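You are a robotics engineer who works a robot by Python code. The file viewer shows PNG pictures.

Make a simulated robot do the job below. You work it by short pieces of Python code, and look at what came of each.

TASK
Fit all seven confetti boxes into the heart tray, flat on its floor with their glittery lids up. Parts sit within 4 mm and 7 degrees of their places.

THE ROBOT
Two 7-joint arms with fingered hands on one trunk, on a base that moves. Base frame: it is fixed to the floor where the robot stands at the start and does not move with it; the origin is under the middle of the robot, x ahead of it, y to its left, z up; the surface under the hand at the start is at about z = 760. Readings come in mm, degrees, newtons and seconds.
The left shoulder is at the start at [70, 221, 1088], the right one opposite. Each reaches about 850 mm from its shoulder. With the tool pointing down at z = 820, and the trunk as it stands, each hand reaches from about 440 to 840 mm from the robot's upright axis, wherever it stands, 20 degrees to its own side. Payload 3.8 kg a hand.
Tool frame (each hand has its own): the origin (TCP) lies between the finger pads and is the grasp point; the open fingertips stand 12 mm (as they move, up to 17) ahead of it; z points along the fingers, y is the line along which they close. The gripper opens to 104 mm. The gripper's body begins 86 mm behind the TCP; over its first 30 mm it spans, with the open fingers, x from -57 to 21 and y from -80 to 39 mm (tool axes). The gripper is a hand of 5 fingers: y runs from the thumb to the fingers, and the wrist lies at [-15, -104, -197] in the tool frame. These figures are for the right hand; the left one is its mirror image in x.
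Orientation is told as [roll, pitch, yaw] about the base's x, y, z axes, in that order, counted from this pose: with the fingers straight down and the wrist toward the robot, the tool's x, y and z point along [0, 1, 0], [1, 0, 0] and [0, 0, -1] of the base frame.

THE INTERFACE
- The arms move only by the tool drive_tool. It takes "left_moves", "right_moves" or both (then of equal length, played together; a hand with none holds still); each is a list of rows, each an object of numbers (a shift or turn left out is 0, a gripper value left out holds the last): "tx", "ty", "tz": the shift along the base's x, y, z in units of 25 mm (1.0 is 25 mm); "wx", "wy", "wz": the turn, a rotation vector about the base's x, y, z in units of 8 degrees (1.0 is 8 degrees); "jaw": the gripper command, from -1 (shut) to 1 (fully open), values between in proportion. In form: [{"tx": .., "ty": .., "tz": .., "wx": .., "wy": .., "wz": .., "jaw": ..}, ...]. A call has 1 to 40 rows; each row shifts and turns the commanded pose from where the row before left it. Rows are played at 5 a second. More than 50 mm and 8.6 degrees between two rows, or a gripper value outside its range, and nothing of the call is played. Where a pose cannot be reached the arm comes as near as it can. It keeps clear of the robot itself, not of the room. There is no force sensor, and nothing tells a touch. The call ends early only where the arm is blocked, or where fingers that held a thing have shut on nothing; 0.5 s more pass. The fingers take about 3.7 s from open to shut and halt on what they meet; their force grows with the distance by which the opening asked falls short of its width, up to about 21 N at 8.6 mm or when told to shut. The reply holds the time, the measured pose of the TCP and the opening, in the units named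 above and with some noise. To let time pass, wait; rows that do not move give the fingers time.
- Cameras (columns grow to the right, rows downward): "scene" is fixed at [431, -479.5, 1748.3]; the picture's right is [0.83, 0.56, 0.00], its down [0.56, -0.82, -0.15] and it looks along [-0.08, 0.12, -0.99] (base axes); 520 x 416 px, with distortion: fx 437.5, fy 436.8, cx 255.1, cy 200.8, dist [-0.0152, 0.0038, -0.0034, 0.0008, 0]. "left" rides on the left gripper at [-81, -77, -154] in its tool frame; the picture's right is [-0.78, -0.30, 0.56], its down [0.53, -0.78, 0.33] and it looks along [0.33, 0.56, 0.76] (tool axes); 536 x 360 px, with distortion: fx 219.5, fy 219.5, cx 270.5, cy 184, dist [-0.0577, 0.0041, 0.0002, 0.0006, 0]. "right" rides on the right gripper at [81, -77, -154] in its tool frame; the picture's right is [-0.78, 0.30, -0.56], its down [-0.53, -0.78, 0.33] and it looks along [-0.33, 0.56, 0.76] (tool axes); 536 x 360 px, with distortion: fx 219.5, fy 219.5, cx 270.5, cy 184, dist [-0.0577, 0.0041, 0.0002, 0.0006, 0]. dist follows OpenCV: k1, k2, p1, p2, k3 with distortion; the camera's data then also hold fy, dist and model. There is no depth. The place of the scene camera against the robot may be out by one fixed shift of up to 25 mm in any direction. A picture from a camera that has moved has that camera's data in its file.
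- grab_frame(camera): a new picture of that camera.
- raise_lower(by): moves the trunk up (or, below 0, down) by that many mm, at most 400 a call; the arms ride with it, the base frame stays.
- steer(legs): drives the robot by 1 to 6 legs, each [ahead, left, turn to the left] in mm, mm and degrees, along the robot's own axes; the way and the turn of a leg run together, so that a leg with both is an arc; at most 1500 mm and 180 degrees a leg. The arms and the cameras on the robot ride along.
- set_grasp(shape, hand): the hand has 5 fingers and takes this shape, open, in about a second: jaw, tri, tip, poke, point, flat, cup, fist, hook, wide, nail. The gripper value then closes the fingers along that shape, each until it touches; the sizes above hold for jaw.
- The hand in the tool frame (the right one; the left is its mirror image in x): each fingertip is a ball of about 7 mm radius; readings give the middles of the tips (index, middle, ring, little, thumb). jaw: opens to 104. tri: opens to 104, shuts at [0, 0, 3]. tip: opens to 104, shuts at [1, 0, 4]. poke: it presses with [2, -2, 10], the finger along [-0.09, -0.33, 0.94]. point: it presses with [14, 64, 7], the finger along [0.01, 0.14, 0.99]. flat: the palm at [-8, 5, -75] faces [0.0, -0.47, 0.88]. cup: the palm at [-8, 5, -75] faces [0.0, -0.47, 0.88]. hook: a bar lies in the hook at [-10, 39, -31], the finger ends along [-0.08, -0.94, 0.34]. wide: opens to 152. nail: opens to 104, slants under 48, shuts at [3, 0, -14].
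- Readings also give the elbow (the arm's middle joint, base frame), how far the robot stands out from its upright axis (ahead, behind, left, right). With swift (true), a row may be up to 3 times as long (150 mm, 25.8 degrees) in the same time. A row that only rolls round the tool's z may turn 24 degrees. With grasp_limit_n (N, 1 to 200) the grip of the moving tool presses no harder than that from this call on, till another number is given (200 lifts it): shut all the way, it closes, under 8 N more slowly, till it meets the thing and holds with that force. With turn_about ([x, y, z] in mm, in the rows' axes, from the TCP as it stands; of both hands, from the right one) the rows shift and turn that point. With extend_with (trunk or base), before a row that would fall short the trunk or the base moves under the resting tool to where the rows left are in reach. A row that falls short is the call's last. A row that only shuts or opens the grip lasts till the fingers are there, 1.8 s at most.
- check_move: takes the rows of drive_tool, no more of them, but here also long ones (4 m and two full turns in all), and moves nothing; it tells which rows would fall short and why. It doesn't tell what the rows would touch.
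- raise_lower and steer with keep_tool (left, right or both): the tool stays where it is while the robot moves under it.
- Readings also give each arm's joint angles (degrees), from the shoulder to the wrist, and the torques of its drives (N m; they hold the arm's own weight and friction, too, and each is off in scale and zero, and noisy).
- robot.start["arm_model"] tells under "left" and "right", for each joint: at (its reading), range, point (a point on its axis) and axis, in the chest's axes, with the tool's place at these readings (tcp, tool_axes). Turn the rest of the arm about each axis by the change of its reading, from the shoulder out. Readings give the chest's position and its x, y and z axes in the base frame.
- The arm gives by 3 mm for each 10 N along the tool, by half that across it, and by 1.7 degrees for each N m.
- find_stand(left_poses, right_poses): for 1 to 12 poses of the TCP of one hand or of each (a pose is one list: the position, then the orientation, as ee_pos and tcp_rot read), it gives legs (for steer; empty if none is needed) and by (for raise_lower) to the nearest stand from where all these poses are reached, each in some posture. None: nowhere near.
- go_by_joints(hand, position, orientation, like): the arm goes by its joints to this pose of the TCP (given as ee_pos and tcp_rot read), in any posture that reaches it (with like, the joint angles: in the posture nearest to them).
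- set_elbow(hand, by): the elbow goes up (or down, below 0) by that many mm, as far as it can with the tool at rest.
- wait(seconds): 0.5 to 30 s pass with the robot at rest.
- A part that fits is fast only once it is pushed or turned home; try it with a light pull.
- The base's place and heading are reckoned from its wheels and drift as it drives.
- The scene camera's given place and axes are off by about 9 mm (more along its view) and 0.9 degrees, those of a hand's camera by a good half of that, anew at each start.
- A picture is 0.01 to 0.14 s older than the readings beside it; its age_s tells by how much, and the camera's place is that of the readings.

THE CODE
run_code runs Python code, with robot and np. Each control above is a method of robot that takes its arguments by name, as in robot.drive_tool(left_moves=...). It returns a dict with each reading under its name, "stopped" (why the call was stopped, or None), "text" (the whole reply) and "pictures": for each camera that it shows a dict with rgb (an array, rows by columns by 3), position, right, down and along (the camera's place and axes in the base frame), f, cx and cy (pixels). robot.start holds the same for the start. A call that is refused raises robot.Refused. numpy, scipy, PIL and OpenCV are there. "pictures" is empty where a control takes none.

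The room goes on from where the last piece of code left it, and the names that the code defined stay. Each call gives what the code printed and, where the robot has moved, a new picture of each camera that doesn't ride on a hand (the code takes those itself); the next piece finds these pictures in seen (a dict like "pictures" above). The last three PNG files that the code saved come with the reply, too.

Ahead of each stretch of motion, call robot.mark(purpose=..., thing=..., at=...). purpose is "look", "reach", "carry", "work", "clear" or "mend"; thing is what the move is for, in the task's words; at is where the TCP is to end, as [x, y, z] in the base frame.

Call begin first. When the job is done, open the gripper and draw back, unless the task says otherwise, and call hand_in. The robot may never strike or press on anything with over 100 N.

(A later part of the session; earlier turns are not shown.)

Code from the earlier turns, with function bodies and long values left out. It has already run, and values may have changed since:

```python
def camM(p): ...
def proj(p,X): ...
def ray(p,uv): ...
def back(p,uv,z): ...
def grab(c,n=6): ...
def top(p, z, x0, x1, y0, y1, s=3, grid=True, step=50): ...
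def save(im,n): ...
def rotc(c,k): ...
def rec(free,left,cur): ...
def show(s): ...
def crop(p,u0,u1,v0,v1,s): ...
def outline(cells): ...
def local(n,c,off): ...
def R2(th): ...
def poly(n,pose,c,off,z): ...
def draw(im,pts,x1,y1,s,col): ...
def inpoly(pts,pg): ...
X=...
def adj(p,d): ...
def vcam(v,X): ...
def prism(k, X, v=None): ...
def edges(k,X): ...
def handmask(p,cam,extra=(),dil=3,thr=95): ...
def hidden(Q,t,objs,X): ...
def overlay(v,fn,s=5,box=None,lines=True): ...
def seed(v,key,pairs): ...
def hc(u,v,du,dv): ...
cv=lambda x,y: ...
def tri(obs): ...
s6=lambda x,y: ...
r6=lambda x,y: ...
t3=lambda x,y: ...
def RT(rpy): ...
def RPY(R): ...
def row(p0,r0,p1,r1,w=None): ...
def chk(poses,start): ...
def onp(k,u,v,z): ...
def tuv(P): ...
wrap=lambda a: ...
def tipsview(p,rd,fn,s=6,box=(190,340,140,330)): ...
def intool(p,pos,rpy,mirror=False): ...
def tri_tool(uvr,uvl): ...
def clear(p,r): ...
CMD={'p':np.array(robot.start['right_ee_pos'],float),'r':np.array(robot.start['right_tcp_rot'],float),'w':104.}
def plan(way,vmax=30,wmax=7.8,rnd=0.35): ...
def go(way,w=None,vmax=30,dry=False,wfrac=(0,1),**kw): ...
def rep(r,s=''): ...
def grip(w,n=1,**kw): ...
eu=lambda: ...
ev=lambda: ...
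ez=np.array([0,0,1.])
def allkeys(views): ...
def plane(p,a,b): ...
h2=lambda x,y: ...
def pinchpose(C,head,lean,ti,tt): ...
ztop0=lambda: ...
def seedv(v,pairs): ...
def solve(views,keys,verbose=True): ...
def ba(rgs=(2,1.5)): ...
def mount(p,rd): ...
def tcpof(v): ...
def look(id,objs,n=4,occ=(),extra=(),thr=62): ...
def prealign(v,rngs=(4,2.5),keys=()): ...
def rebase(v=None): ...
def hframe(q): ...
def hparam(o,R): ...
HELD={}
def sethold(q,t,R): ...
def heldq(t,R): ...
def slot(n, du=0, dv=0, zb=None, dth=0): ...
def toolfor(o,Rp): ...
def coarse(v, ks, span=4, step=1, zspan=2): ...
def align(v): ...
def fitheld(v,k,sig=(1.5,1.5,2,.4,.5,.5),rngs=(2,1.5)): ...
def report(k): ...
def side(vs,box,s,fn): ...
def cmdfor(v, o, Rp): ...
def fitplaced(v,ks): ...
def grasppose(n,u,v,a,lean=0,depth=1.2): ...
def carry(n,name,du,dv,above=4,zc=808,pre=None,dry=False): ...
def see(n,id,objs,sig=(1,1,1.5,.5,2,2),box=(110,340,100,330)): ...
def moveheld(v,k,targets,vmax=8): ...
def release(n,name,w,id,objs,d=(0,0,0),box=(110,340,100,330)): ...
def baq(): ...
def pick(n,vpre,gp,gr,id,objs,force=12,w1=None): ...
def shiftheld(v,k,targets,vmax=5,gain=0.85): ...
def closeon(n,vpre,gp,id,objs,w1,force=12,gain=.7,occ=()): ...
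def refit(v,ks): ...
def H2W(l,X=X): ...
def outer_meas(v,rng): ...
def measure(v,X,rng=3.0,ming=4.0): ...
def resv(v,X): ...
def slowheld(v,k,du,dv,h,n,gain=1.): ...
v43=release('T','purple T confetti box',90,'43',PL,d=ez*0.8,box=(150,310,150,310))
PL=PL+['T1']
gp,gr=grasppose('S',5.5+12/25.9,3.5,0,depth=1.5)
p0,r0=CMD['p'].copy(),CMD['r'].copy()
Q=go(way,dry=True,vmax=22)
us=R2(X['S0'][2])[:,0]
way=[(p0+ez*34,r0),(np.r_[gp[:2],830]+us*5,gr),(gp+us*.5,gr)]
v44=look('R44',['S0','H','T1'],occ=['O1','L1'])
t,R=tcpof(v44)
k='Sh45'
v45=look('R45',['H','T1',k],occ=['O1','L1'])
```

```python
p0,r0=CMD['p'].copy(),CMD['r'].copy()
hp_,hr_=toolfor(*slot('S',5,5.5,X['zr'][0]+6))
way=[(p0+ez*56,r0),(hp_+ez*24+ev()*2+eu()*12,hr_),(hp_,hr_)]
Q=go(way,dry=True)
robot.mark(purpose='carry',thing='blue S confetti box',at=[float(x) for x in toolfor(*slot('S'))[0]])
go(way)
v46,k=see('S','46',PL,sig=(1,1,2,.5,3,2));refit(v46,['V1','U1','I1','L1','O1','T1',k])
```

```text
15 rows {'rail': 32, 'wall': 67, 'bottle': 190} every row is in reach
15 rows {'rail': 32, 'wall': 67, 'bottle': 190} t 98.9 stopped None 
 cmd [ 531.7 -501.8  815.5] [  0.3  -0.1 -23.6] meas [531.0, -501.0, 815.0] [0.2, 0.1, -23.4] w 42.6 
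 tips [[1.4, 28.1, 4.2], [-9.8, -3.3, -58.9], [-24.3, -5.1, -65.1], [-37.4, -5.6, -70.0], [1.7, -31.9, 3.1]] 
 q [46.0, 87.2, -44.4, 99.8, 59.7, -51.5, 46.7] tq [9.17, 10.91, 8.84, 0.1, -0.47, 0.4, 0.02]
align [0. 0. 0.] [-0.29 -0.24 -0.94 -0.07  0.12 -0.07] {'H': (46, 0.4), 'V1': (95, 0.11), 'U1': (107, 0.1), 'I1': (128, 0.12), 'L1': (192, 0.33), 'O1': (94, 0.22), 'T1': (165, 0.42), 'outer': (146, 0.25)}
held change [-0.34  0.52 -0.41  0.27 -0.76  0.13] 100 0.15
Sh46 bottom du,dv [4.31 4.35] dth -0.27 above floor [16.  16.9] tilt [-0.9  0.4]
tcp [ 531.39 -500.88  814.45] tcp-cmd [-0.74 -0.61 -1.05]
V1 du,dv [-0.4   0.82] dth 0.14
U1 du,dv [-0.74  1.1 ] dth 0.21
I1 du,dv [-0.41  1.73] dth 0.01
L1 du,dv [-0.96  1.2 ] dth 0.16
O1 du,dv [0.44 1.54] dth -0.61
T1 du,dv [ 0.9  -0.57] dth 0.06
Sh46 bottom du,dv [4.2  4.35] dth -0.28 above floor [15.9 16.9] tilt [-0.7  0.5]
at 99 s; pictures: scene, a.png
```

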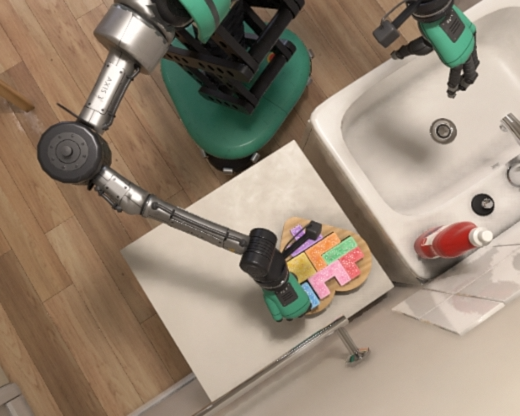

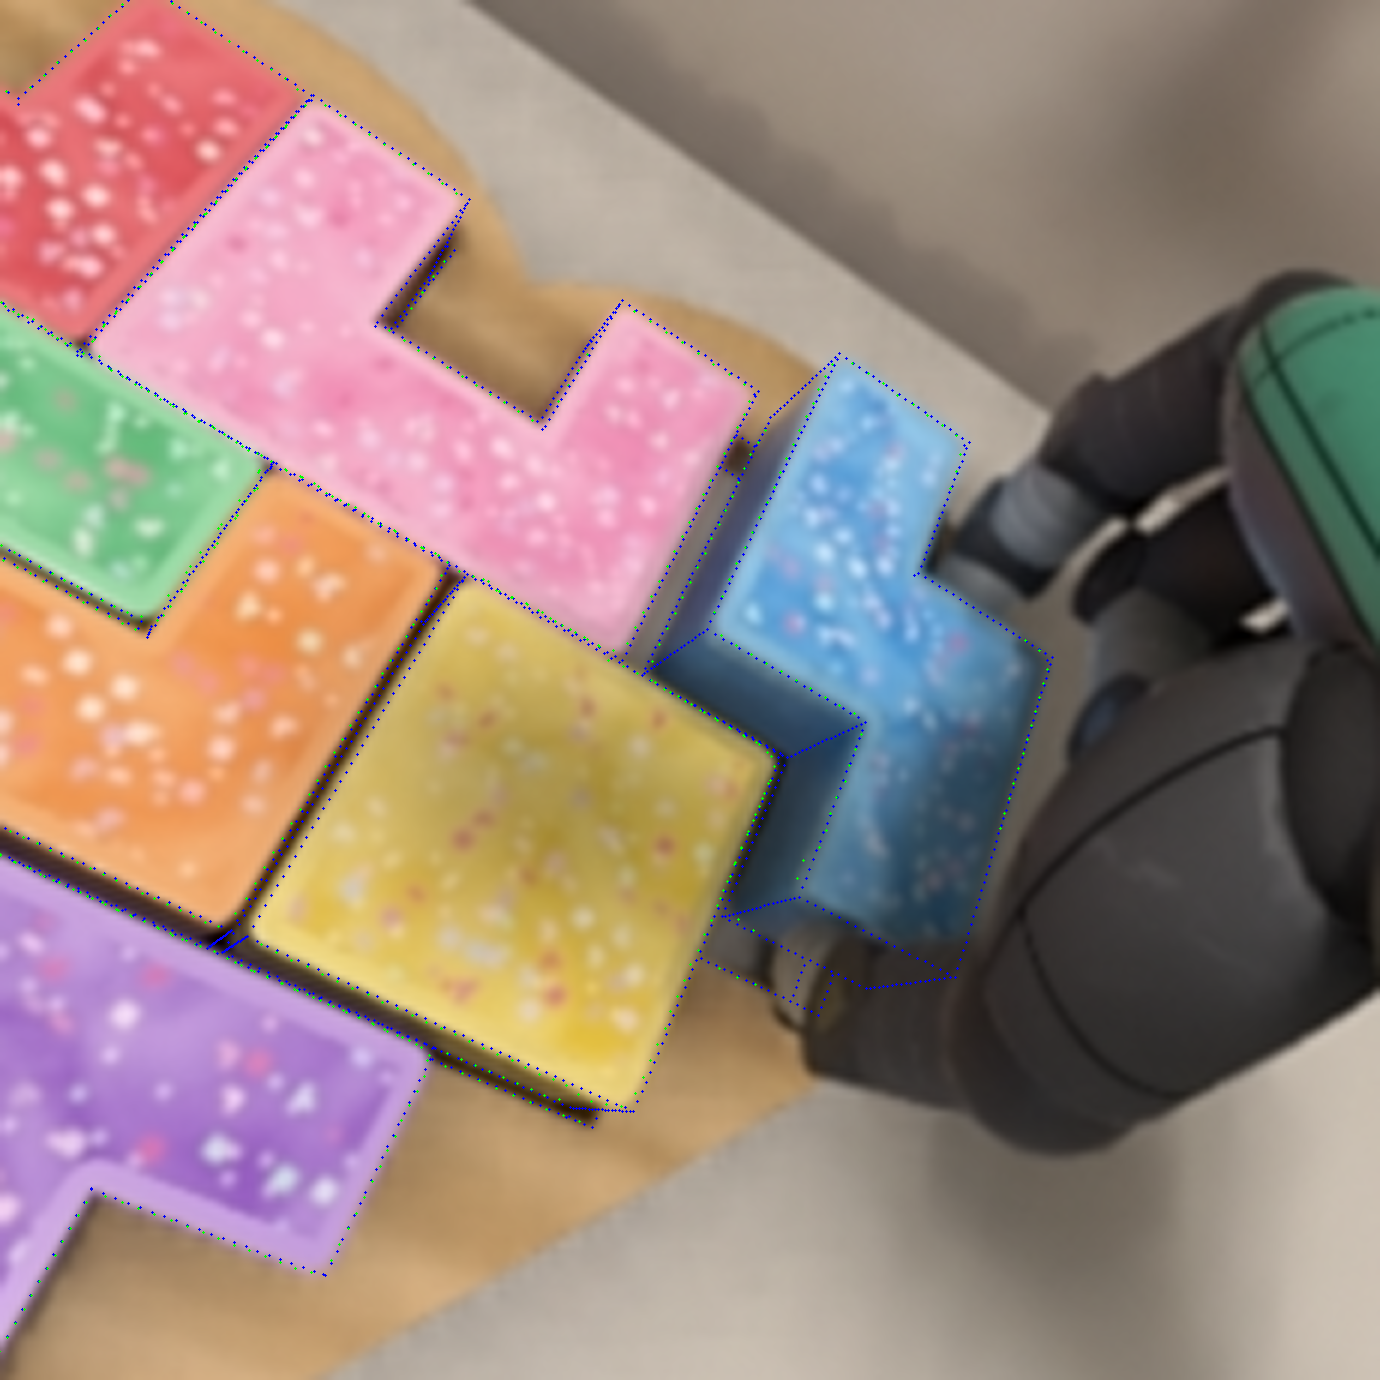

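```python
moveheld(v46,k,[(-.3,-.1,14)],vmax=3)
v47,k=see('S','47',PL,sig=(.6,.6,1.5,.3,1,1));refit(v47,['O1',k])
```

```text
4 rows {'rail': 46, 'wall': 68, 'bottle': 190} t 100.2 stopped None 
 cmd [ 529.2 -496.3  812.9] [  1.2  -0.3 -23.3] meas [529.3, -497.2, 813.0] [1.0, -0.5, -23.5] w 42.4 
 tips [[1.4, 28.1, 4.2], [-9.8, -3.3, -58.9], [-24.3, -5.1, -65.1], [-37.4, -5.6, -70.0], [1.5, -32.6, 3.3]] 
 q [45.3, 88.5, -44.8, 101.3, 59.4, -49.8, 48.7] tq [8.06, 10.46, 8.51, 0.11, -0.42, 0.46, 0.02]
align [ 0.  0. -1.] [ 0.77 -0.34 -0.68 -0.02  0.   -0.13] {'H': (70, 0.33), 'V1': (91, 0.07), 'U1': (103, 0.08), 'I1': (116, 0.09), 'L1': (153, 0.07), 'O1': (77, 0.2), 'T1': (163, 0.13), 'outer': (155, 0.16)}
held change [ 0.    0.04  0.59  0.17  0.57 -0.3 ] 78 0.1
Sh47 bottom du,dv [0.39 0.54] dth 0.28 above floor [15.6 16.7] tilt [ 0.3 -0.7]
tcp [ 529.02 -496.42  813.5 ] tcp-cmd [ 0.21 -0.1   0.61]
O1 du,dv [0.45 1.44] dth -1.15
Sh47 bottom du,dv [0.68 0.55] dth -0.19 above floor [15.7 16.4] tilt [-0.3 -0.4]
at 100 s; pictures: scene, a.png
```

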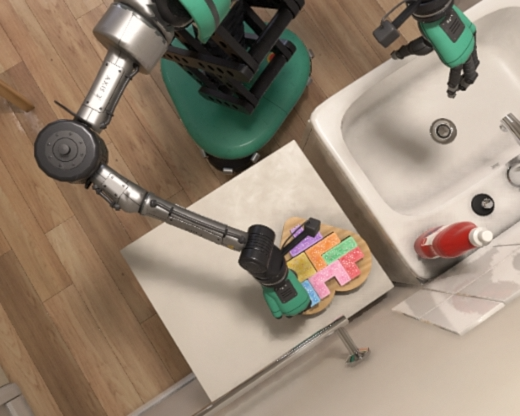

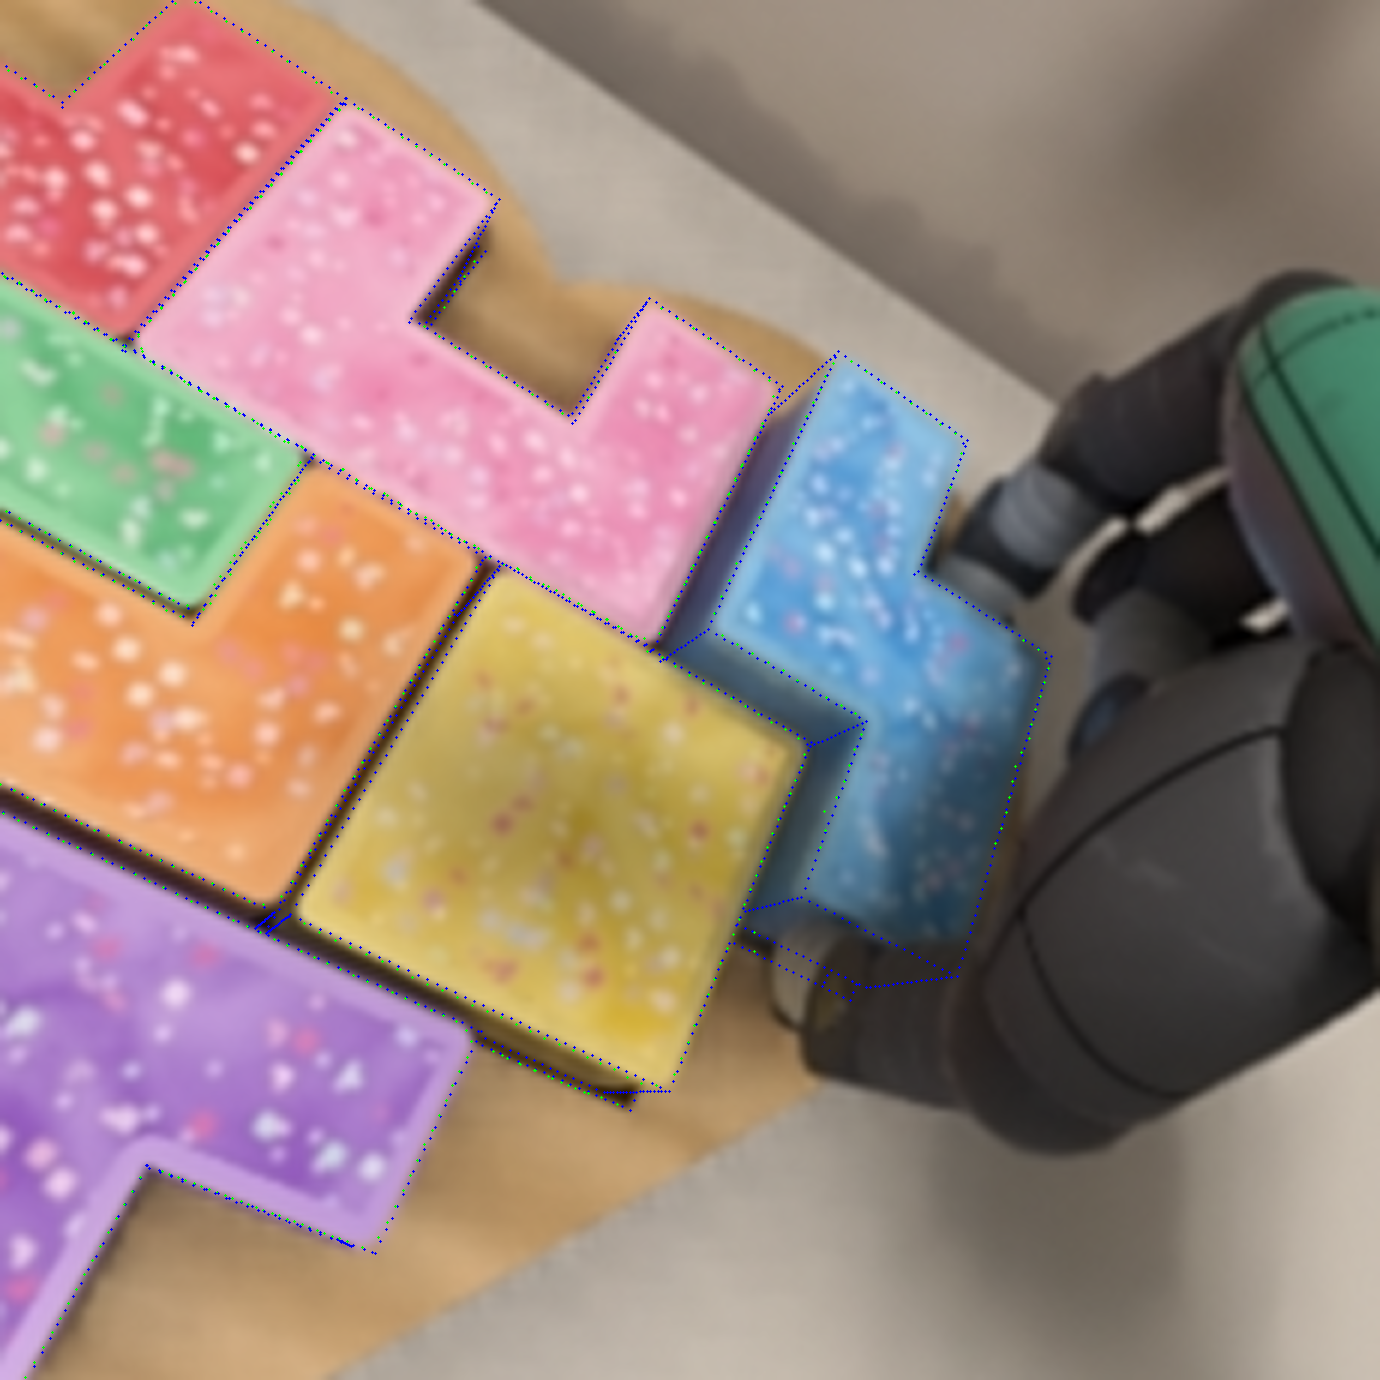

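```python
fitheld(v47,k,(.6,.6,1,.15,.4,.3))
slowheld(v47,k,-.4,-.3,13.3,3,.5)
v48,k=see('S','48',PL,sig=(.6,.6,1,.15,.4,.3));refit(v48,['O1',k])
```

```text
held change [ 0.14  0.07  0.4   0.06  0.17 -0.07] 79 0.08
Sh47 bottom du,dv [0.52 0.61] dth 0.07 above floor [15.6 16.3] tilt [-0.1 -0.5]
3 rows {'rail': 51, 'wall': 72, 'bottle': 192} t 101.1 stopped None 
 cmd [ 528.7 -495.1  810.2] [  1.2  -0.3 -23.4] meas [529.2, -495.3, 809.0] [1.1, -0.5, -23.4] w 42.4 
 tips [[1.4, 28.1, 4.2], [-9.8, -3.3, -58.9], [-25.4, -3.9, -64.4], [-37.4, -5.6, -70.0], [2.6, -33.1, 3.1]] 
 q [45.2, 88.1, -44.9, 101.2, 58.9, -49.9, 48.9] tq [8.17, 10.38, 8.72, -0.18, -0.43, 0.51, -0.05]
align [ 1. -1.  0.] [-0.66  0.88 -1.07  0.03  0.01 -0.01] {'H': (70, 0.29), 'V1': (92, 0.11), 'U1': (103, 0.09), 'I1': (106, 0.08), 'L1': (155, 0.14), 'O1': (64, 0.26), 'T1': (164, 0.12), 'outer': (153, 0.19)}
held change [ 0.09 -0.08 -0.78  0.02  0.01 -0.05] 64 0.09
Sh48 bottom du,dv [-0.93  0.81] dth -0.68 above floor [13.3 14. ] tilt [-0.1 -0.5]
tcp [ 529.66 -495.11  811.09] tcp-cmd [-0.31  0.89  0.86]
O1 du,dv [-0.53  1.56] dth -1.97
Sh48 bottom du,dv [-0.95  0.79] dth -0.69 above floor [13.3 14. ] tilt [-0.1 -0.5]
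at 101 s; pictures: scene, a.png
```

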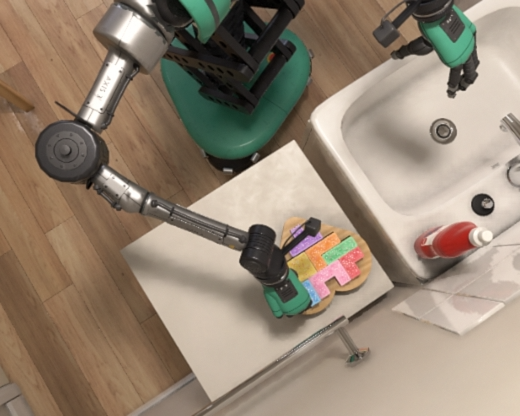

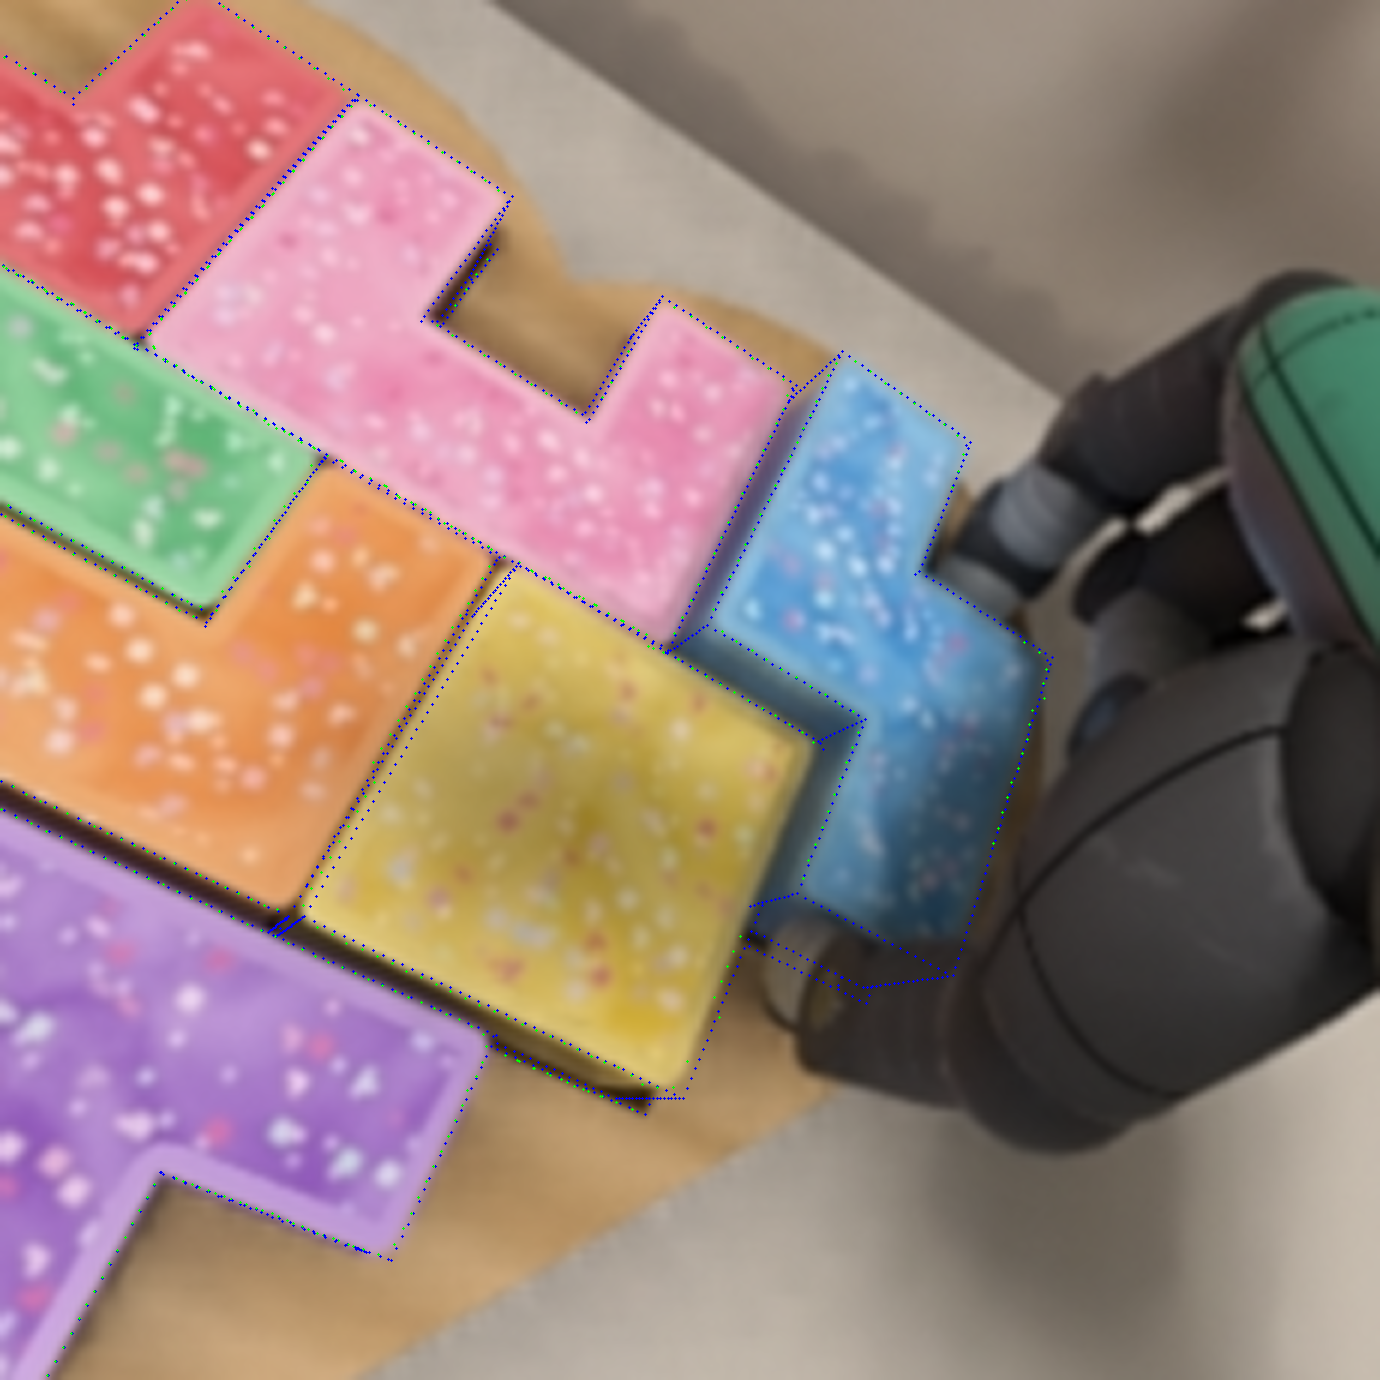

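```python
slowheld(v48,k,-.6,-.2,12.2,2,.5)
v49,k=see('S','49',PL,sig=(.6,.6,1,.15,.4,.3));refit(v49,['O1',k])
```

```text
1 rows {'rail': 54, 'wall': 73, 'bottle': 192} t 101.7 stopped None 
 cmd [ 527.7 -495.1  808.8] [  1.2  -0.3 -23. ] meas [527.9, -494.8, 809.6] [1.0, -0.4, -22.8] w 42.4 
 tips [[1.4, 28.1, 4.2], [-9.8, -3.3, -58.9], [-25.4, -3.9, -64.4], [-37.4, -5.6, -70.0], [2.6, -33.1, 3.1]] 
 q [44.9, 88.4, -45.1, 101.3, 59.2, -49.2, 48.6] tq [8.05, 11.36, 8.41, -0.18, -0.28, 0.55, -0.05]
align [1. 1. 0.] [ 0.33  0.88  0.49 -0.04  0.03 -0.05] {'H': (70, 0.48), 'V1': (92, 0.07), 'U1': (104, 0.08), 'I1': (117, 0.08), 'L1': (156, 0.14), 'O1': (71, 0.39), 'T1': (165, 0.14), 'outer': (152, 0.16)}
held change [-0.02 -0.02 -0.19  0.   -0.02  0.01] 64 0.07
Sh49 bottom du,dv [-0.6  -0.69] dth -0.37 above floor [11.6 12.2] tilt [-0.2 -0.4]
tcp [ 528.28 -494.91  809.3 ] tcp-cmd [-0.38  0.47  0.52]
O1 du,dv [-0.87  0.79] dth -1.86
Sh49 bottom du,dv [-0.67 -0.78] dth -0.41 above floor [11.6 12.2] tilt [-0.2 -0.4]
at 102 s; pictures: scene, a.png
```

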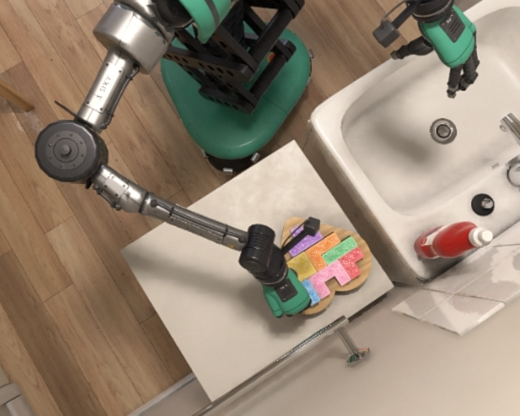

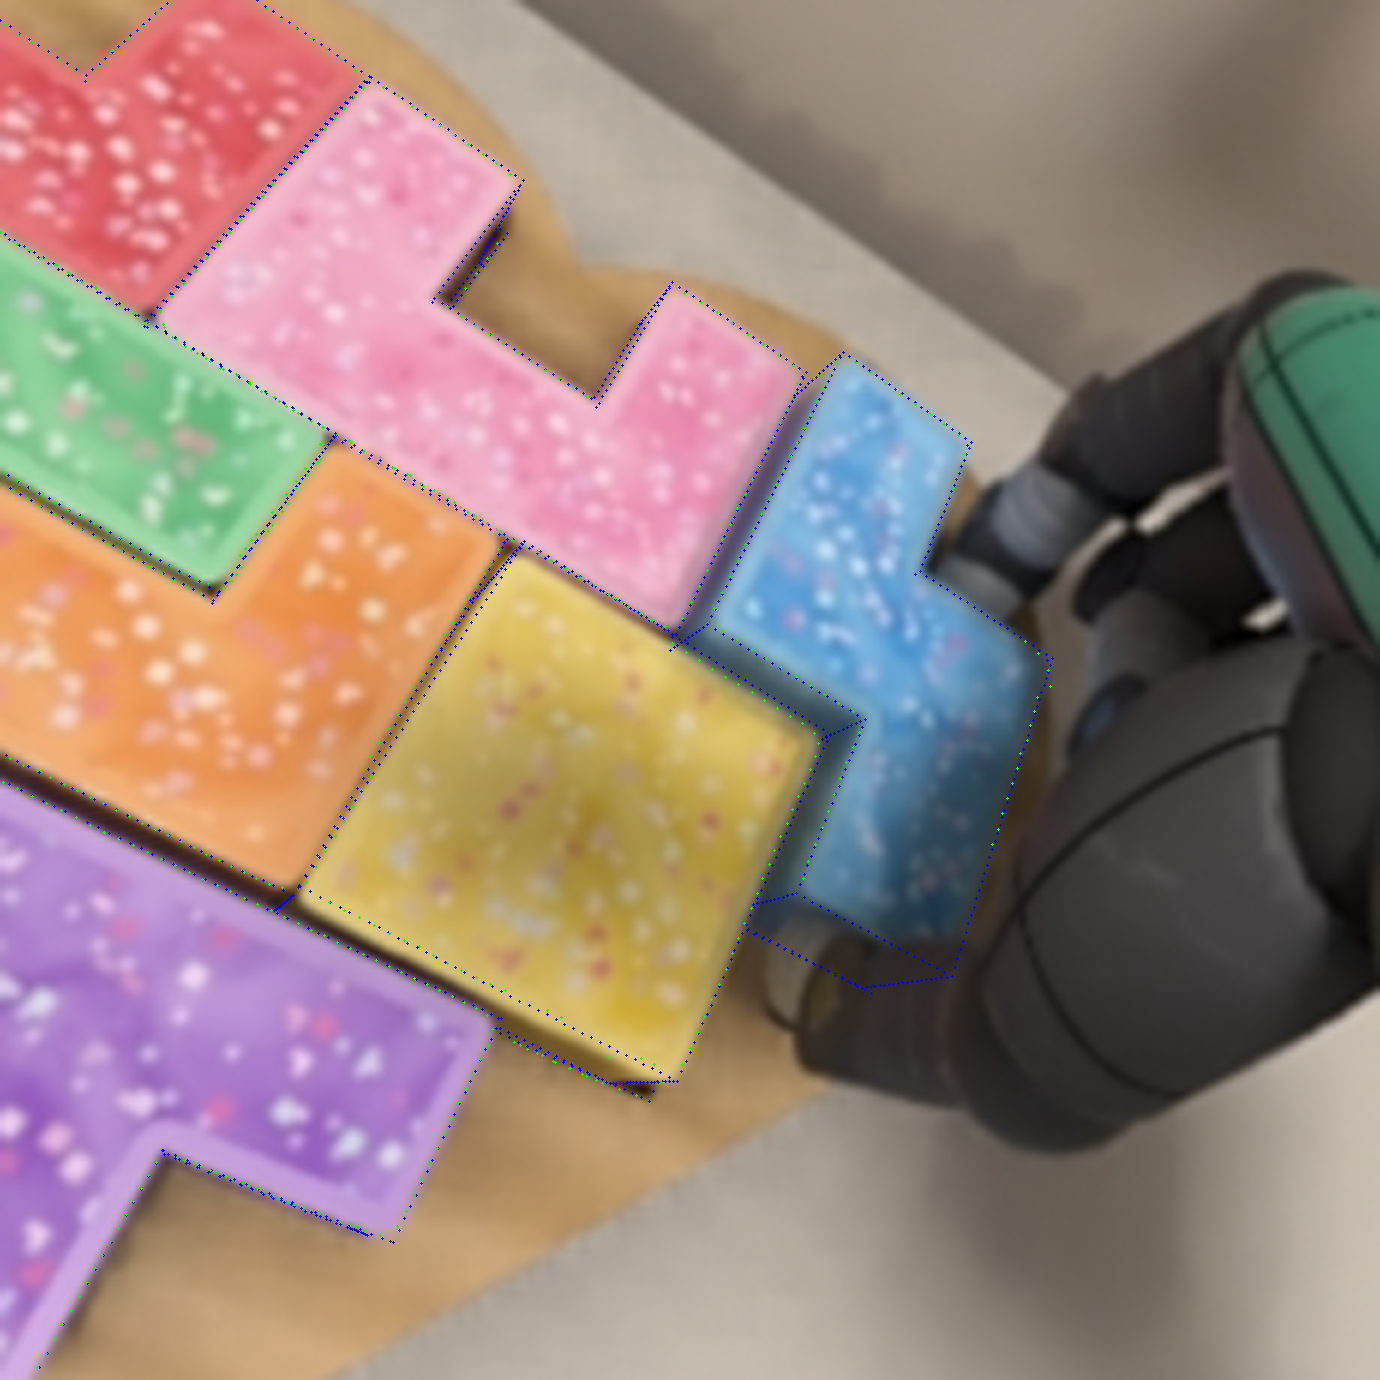

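```python
slowheld(v49,k,-.35,-.2,8.5,3,.5)
v50,k=see('S','50',PL,sig=(.6,.6,1.2,.7,1.5,1.5));refit(v50,['O1',k])
```

```text
3 rows {'rail': 56, 'wall': 74, 'bottle': 193} t 102.7 stopped None 
 cmd [ 528.1 -495.7  805.4] [  1.2  -0.3 -22.8] meas [527.5, -494.4, 806.1] [1.0, -0.5, -23.0] w 42.4 
 tips [[1.4, 28.1, 4.2], [-9.8, -3.3, -58.9], [-25.4, -3.9, -64.4], [-37.4, -5.6, -70.0], [0.9, -33.6, 2.9]] 
 q [44.6, 88.2, -45.3, 101.2, 58.8, -48.8, 48.8] tq [7.9, 10.59, 8.21, 0.11, -0.31, 0.41, -0.01]
align [-1. -1.  0.] [ 0.3  -0.83 -0.82  0.06 -0.08 -0.1 ] {'H': (72, 0.54), 'V1': (93, 0.1), 'U1': (105, 0.07), 'I1': (119, 0.1), 'L1': (159, 0.14), 'O1': (62, 0.38), 'T1': (170, 0.15), 'outer': (159, 0.16)}
held change [ 0.03 -0.02  0.39  0.2  -0.02  0.33] 64 0.07
Sh50 bottom du,dv [-0.78 -0.83] dth -0.0 above floor [8.4 8.6] tilt [-0.1 -0.1]
tcp [ 528.36 -494.78  805.52] tcp-cmd [-0.88 -0.15  0.11]
O1 du,dv [-0.96  0.2 ] dth -1.54
Sh50 bottom du,dv [-0.78 -0.85] dth -0.01 above floor [8.3 8.5] tilt [-0.1 -0.1]
at 103 s; pictures: scene, a.png
```

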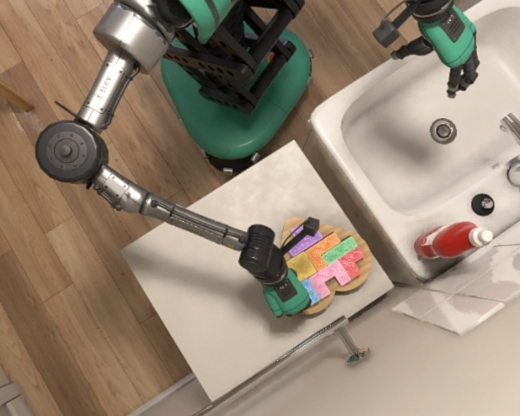

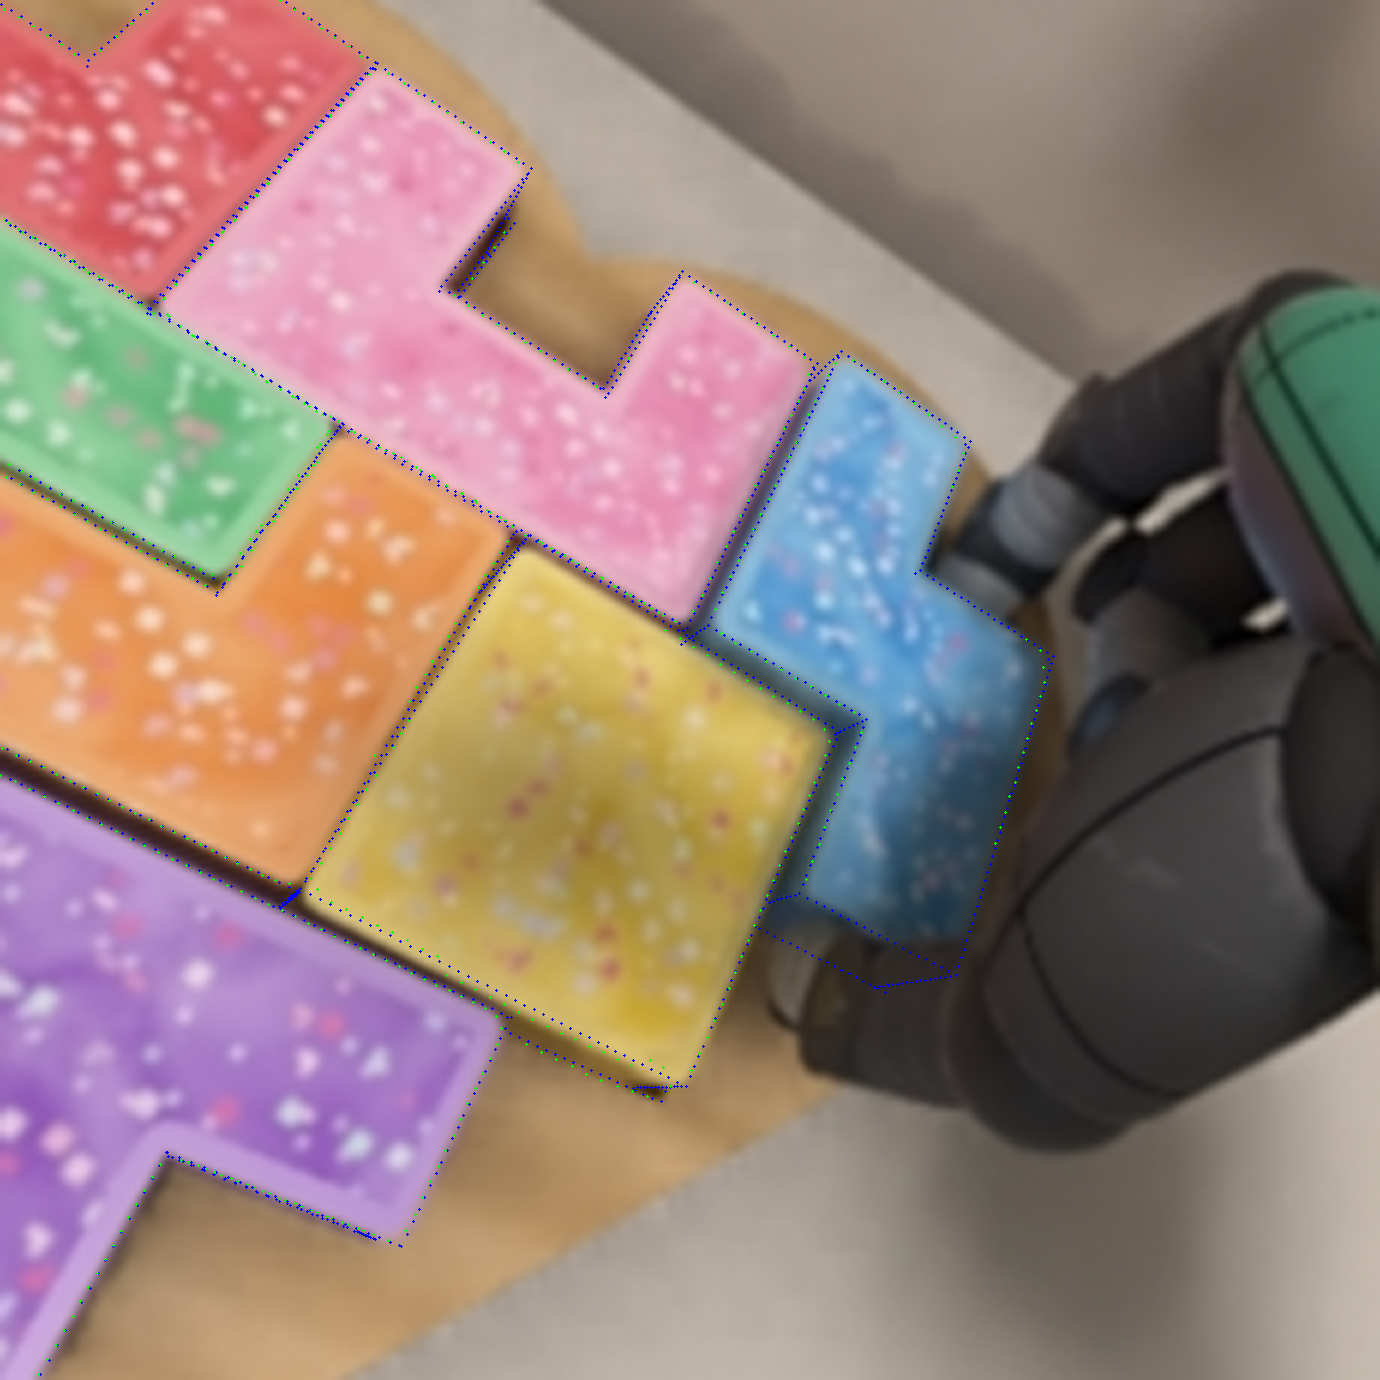

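```python
slowheld(v50,k,-.3,-.2,4.8,3,0)
v51,k=see('S','51',PL,sig=(.6,.6,1.2,.5,1,1))
zz=prism(k,X)[1][:,2]-X['zf'][0]
if zz.max()<6.8: v52=release('S','blue S confetti box',64,'52',PL)
```

```text
3 rows {'rail': 58, 'wall': 73, 'bottle': 194} t 103.5 stopped None 
 cmd [ 528.5 -496.4  801.8] [  1.2  -0.3 -22.8] meas [527.7, -496.1, 802.2] [1.1, -0.5, -22.9] w 42.4 
 tips [[1.4, 28.1, 4.2], [-9.8, -3.3, -58.9], [-25.4, -3.9, -64.4], [-37.4, -5.6, -70.0], [0.9, -33.6, 2.9]] 
 q [44.4, 88.0, -45.5, 100.8, 58.6, -48.2, 48.8] tq [7.5, 10.2, 8.01, -0.26, -0.43, 0.45, -0.07]
align [ 0. -1.  1.] [-1.28  0.5   0.15  0.06 -0.05 -0.11] {'H': (75, 0.51), 'V1': (95, 0.09), 'U1': (115, 0.06), 'I1': (122, 0.1), 'L1': (162, 0.18), 'O1': (74, 0.18), 'T1': (174, 0.16), 'outer': (155, 0.2)}
held change [-0.13  0.02 -0.13  0.06  0.04 -0.16] 64 0.08
Sh51 bottom du,dv [ 0.41 -0.51] dth -0.11 above floor [5.  5.4] tilt [-0.1 -0.2]
tcp [ 528.24 -496.05  802.21] tcp-cmd [-0.16 -0.4   0.45]
grip t 105.1 stopped None 
 cmd [ 528.5 -496.4  801.8] [  1.2  -0.3 -22.8] meas [527.8, -496.2, 801.9] [1.0, -0.3, -23.0] w 64.4 
 tips [[-0.2, 38.9, 3.8], [-8.9, -3.6, -47.3], [-24.9, -6.5, -58.0], [-37.1, -8.0, -63.6], [0.3, -41.1, 2.7]] 
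 q [44.4, 87.9, -45.4, 100.6, 58.7, -48.3, 48.7] tq [8.06, 10.73, 8.15, 0.01, -0.4, 0.34, -0.04]
align [ 0. -1.  1.] [-1.23  0.44  0.28  0.06 -0.03 -0.12] {'H': (76, 0.44), 'V1': (95, 0.09), 'U1': (115, 0.07), 'I1': (122, 0.1), 'L1': (163, 0.17), 'O1': (74, 0.25), 'T1': (174, 0.16), 'outer': (155, 0.18)}
73 0.08 S1 du,dv [ 0.39 -0.18] dth -0.1
at 105 s; pictures: scene, a.png
```

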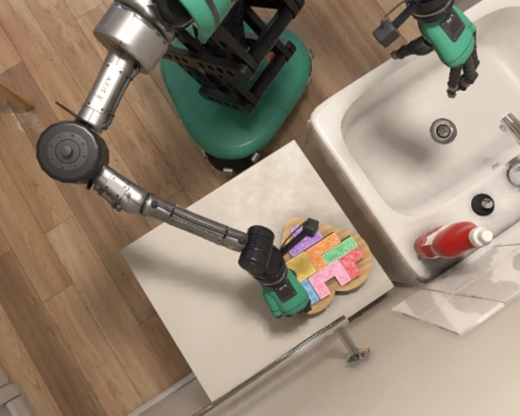

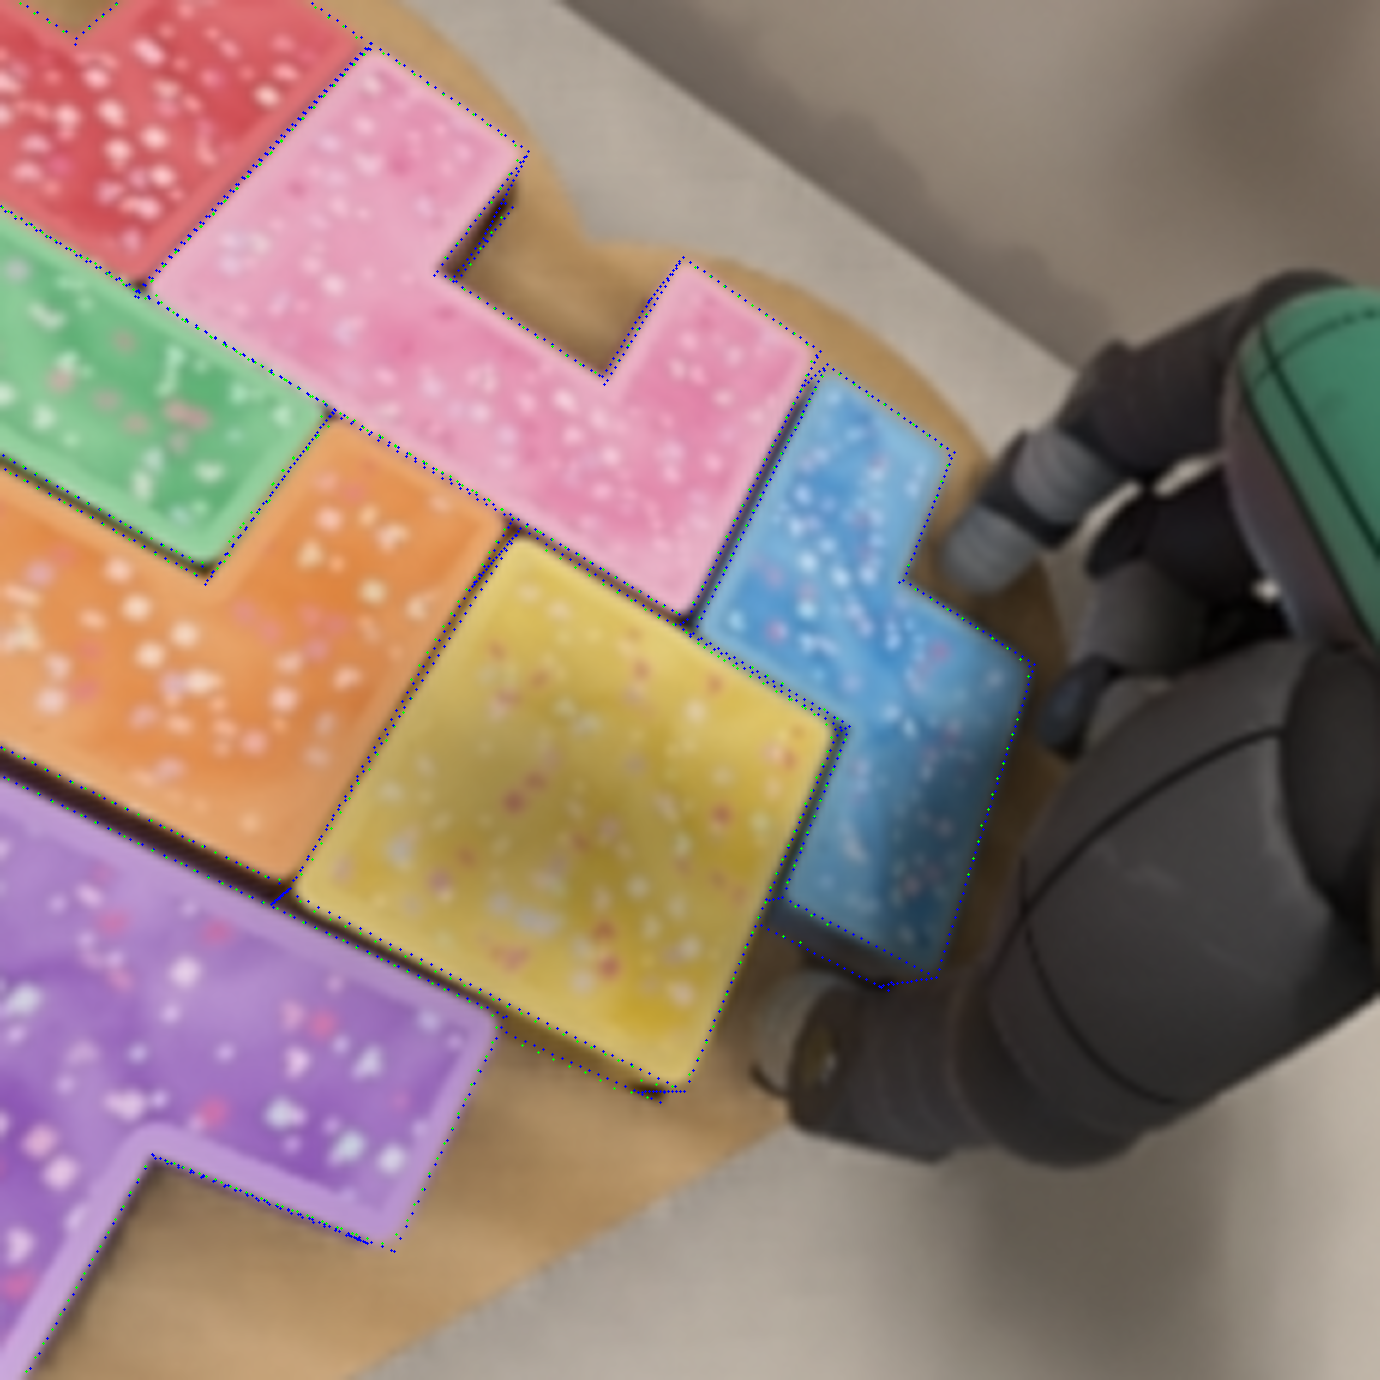

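```python
p0,r0=CMD['p'].copy(),CMD['r'].copy()
end=np.array([385.,-480,900])
robot.mark(purpose='clear',thing='heart tray',at=[float(x) for x in end])
go([(p0+ez*40,r0),(end,[0,0,-20])],w=104,wfrac=(.2,.6))
ALL=[n+'1' for n in 'VUILOTS']
v53=look('R53',['H']+ALL,n=8);align(v53);refit(v53,ALL)
# free 6-DoF check from two viewpoints
two=[dict(v52),dict(v53)];F=[n+'hF' for n in 'VUILOTS']
for n in 'VUILOTS': X[n+'hF']=np.r_[X[n+'1'],X['zf'][0]+X['hp'][0],0,0]
for v in two: v['objs']=['H']+F
for i in range(2):
    for v in two: measure(v,X,1.5)
    solve(two,F,False)
for f in F: report(f)
overlay(v53,'a.png',7,lines=False)
SF=grab('scene',8);save(crop(SF,150,500,150,400,4),'b.png')
```

```text
9 rows {'rail': 37, 'wall': 73, 'bottle': 194} t 107.5 stopped None 
 cmd [ 385. -480.  900.] [  0.   0. -20.] meas [384.4, -479.8, 898.3] [0.2, 0.1, -20.1] w 92.0 
 tips [[-0.6, 58.2, 1.6], [-9.8, -3.4, -47.8], [-24.9, -7.3, -55.6], [-36.4, -7.3, -60.8], [0.2, -60.1, 1.8]] 
 q [54.1, 128.0, -57.4, 130.1, 79.3, -36.0, 45.2] tq [1.88, 7.9, 7.03, -2.74, -0.17, 0.38, -0.06]
align [ 0.  0. -1.] [-0.05 -0.5   0.63  0.02 -0.04 -0.04] {'H': (51, 0.14), 'V1': (39, 0.12), 'U1': (54, 0.09), 'I1': (53, 0.08), 'L1': (51, 0.05), 'O1': (45, 0.19), 'T1': (58, 0.08), 'S1': (35, 0.13), 'outer': (135, 0.16)}
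V1 du,dv [-0.5   1.54] dth -1.93
U1 du,dv [-0.61  1.44] dth 0.07
I1 du,dv [-0.42  2.1 ] dth -1.02
L1 du,dv [-0.96  1.12] dth 0.4
O1 du,dv [-0.81  0.21] dth -1.02
T1 du,dv [ 0.69 -0.34] dth 0.54
S1 du,dv [0.63 0.17] dth -0.38
VhF bottom du,dv [-0.24  0.2 ] dth 0.95 above floor [0.  1.4] tilt [1.  0.3]
UhF bottom du,dv [-0.7   1.43] dth -0.02 above floor [-0.6  0.1] tilt [-0.4 -0. ]
IhF bottom du,dv [0.13 1.18] dth 0.39 above floor [0.5 1.6] tilt [ 0.7 -0.2]
LhF bottom du,dv [-1.1   1.59] dth 0.88 above floor [-0.1  0.3] tilt [ 0.  -0.5]
OhF bottom du,dv [-0.79  0.12] dth -0.96 above floor [-0.5 -0.1] tilt [-0.2 -0.3]
ThF bottom du,dv [ 0.76 -0.57] dth 0.1 above floor [-0.3  0.1] tilt [ 0.3 -0.1]
ShF bottom du,dv [0.72 0.22] dth -0.04 above floor [-0.7 -0.1] tilt [-0.5 -0.3]
at 110 s; pictures: scene, a.png, b.png
```

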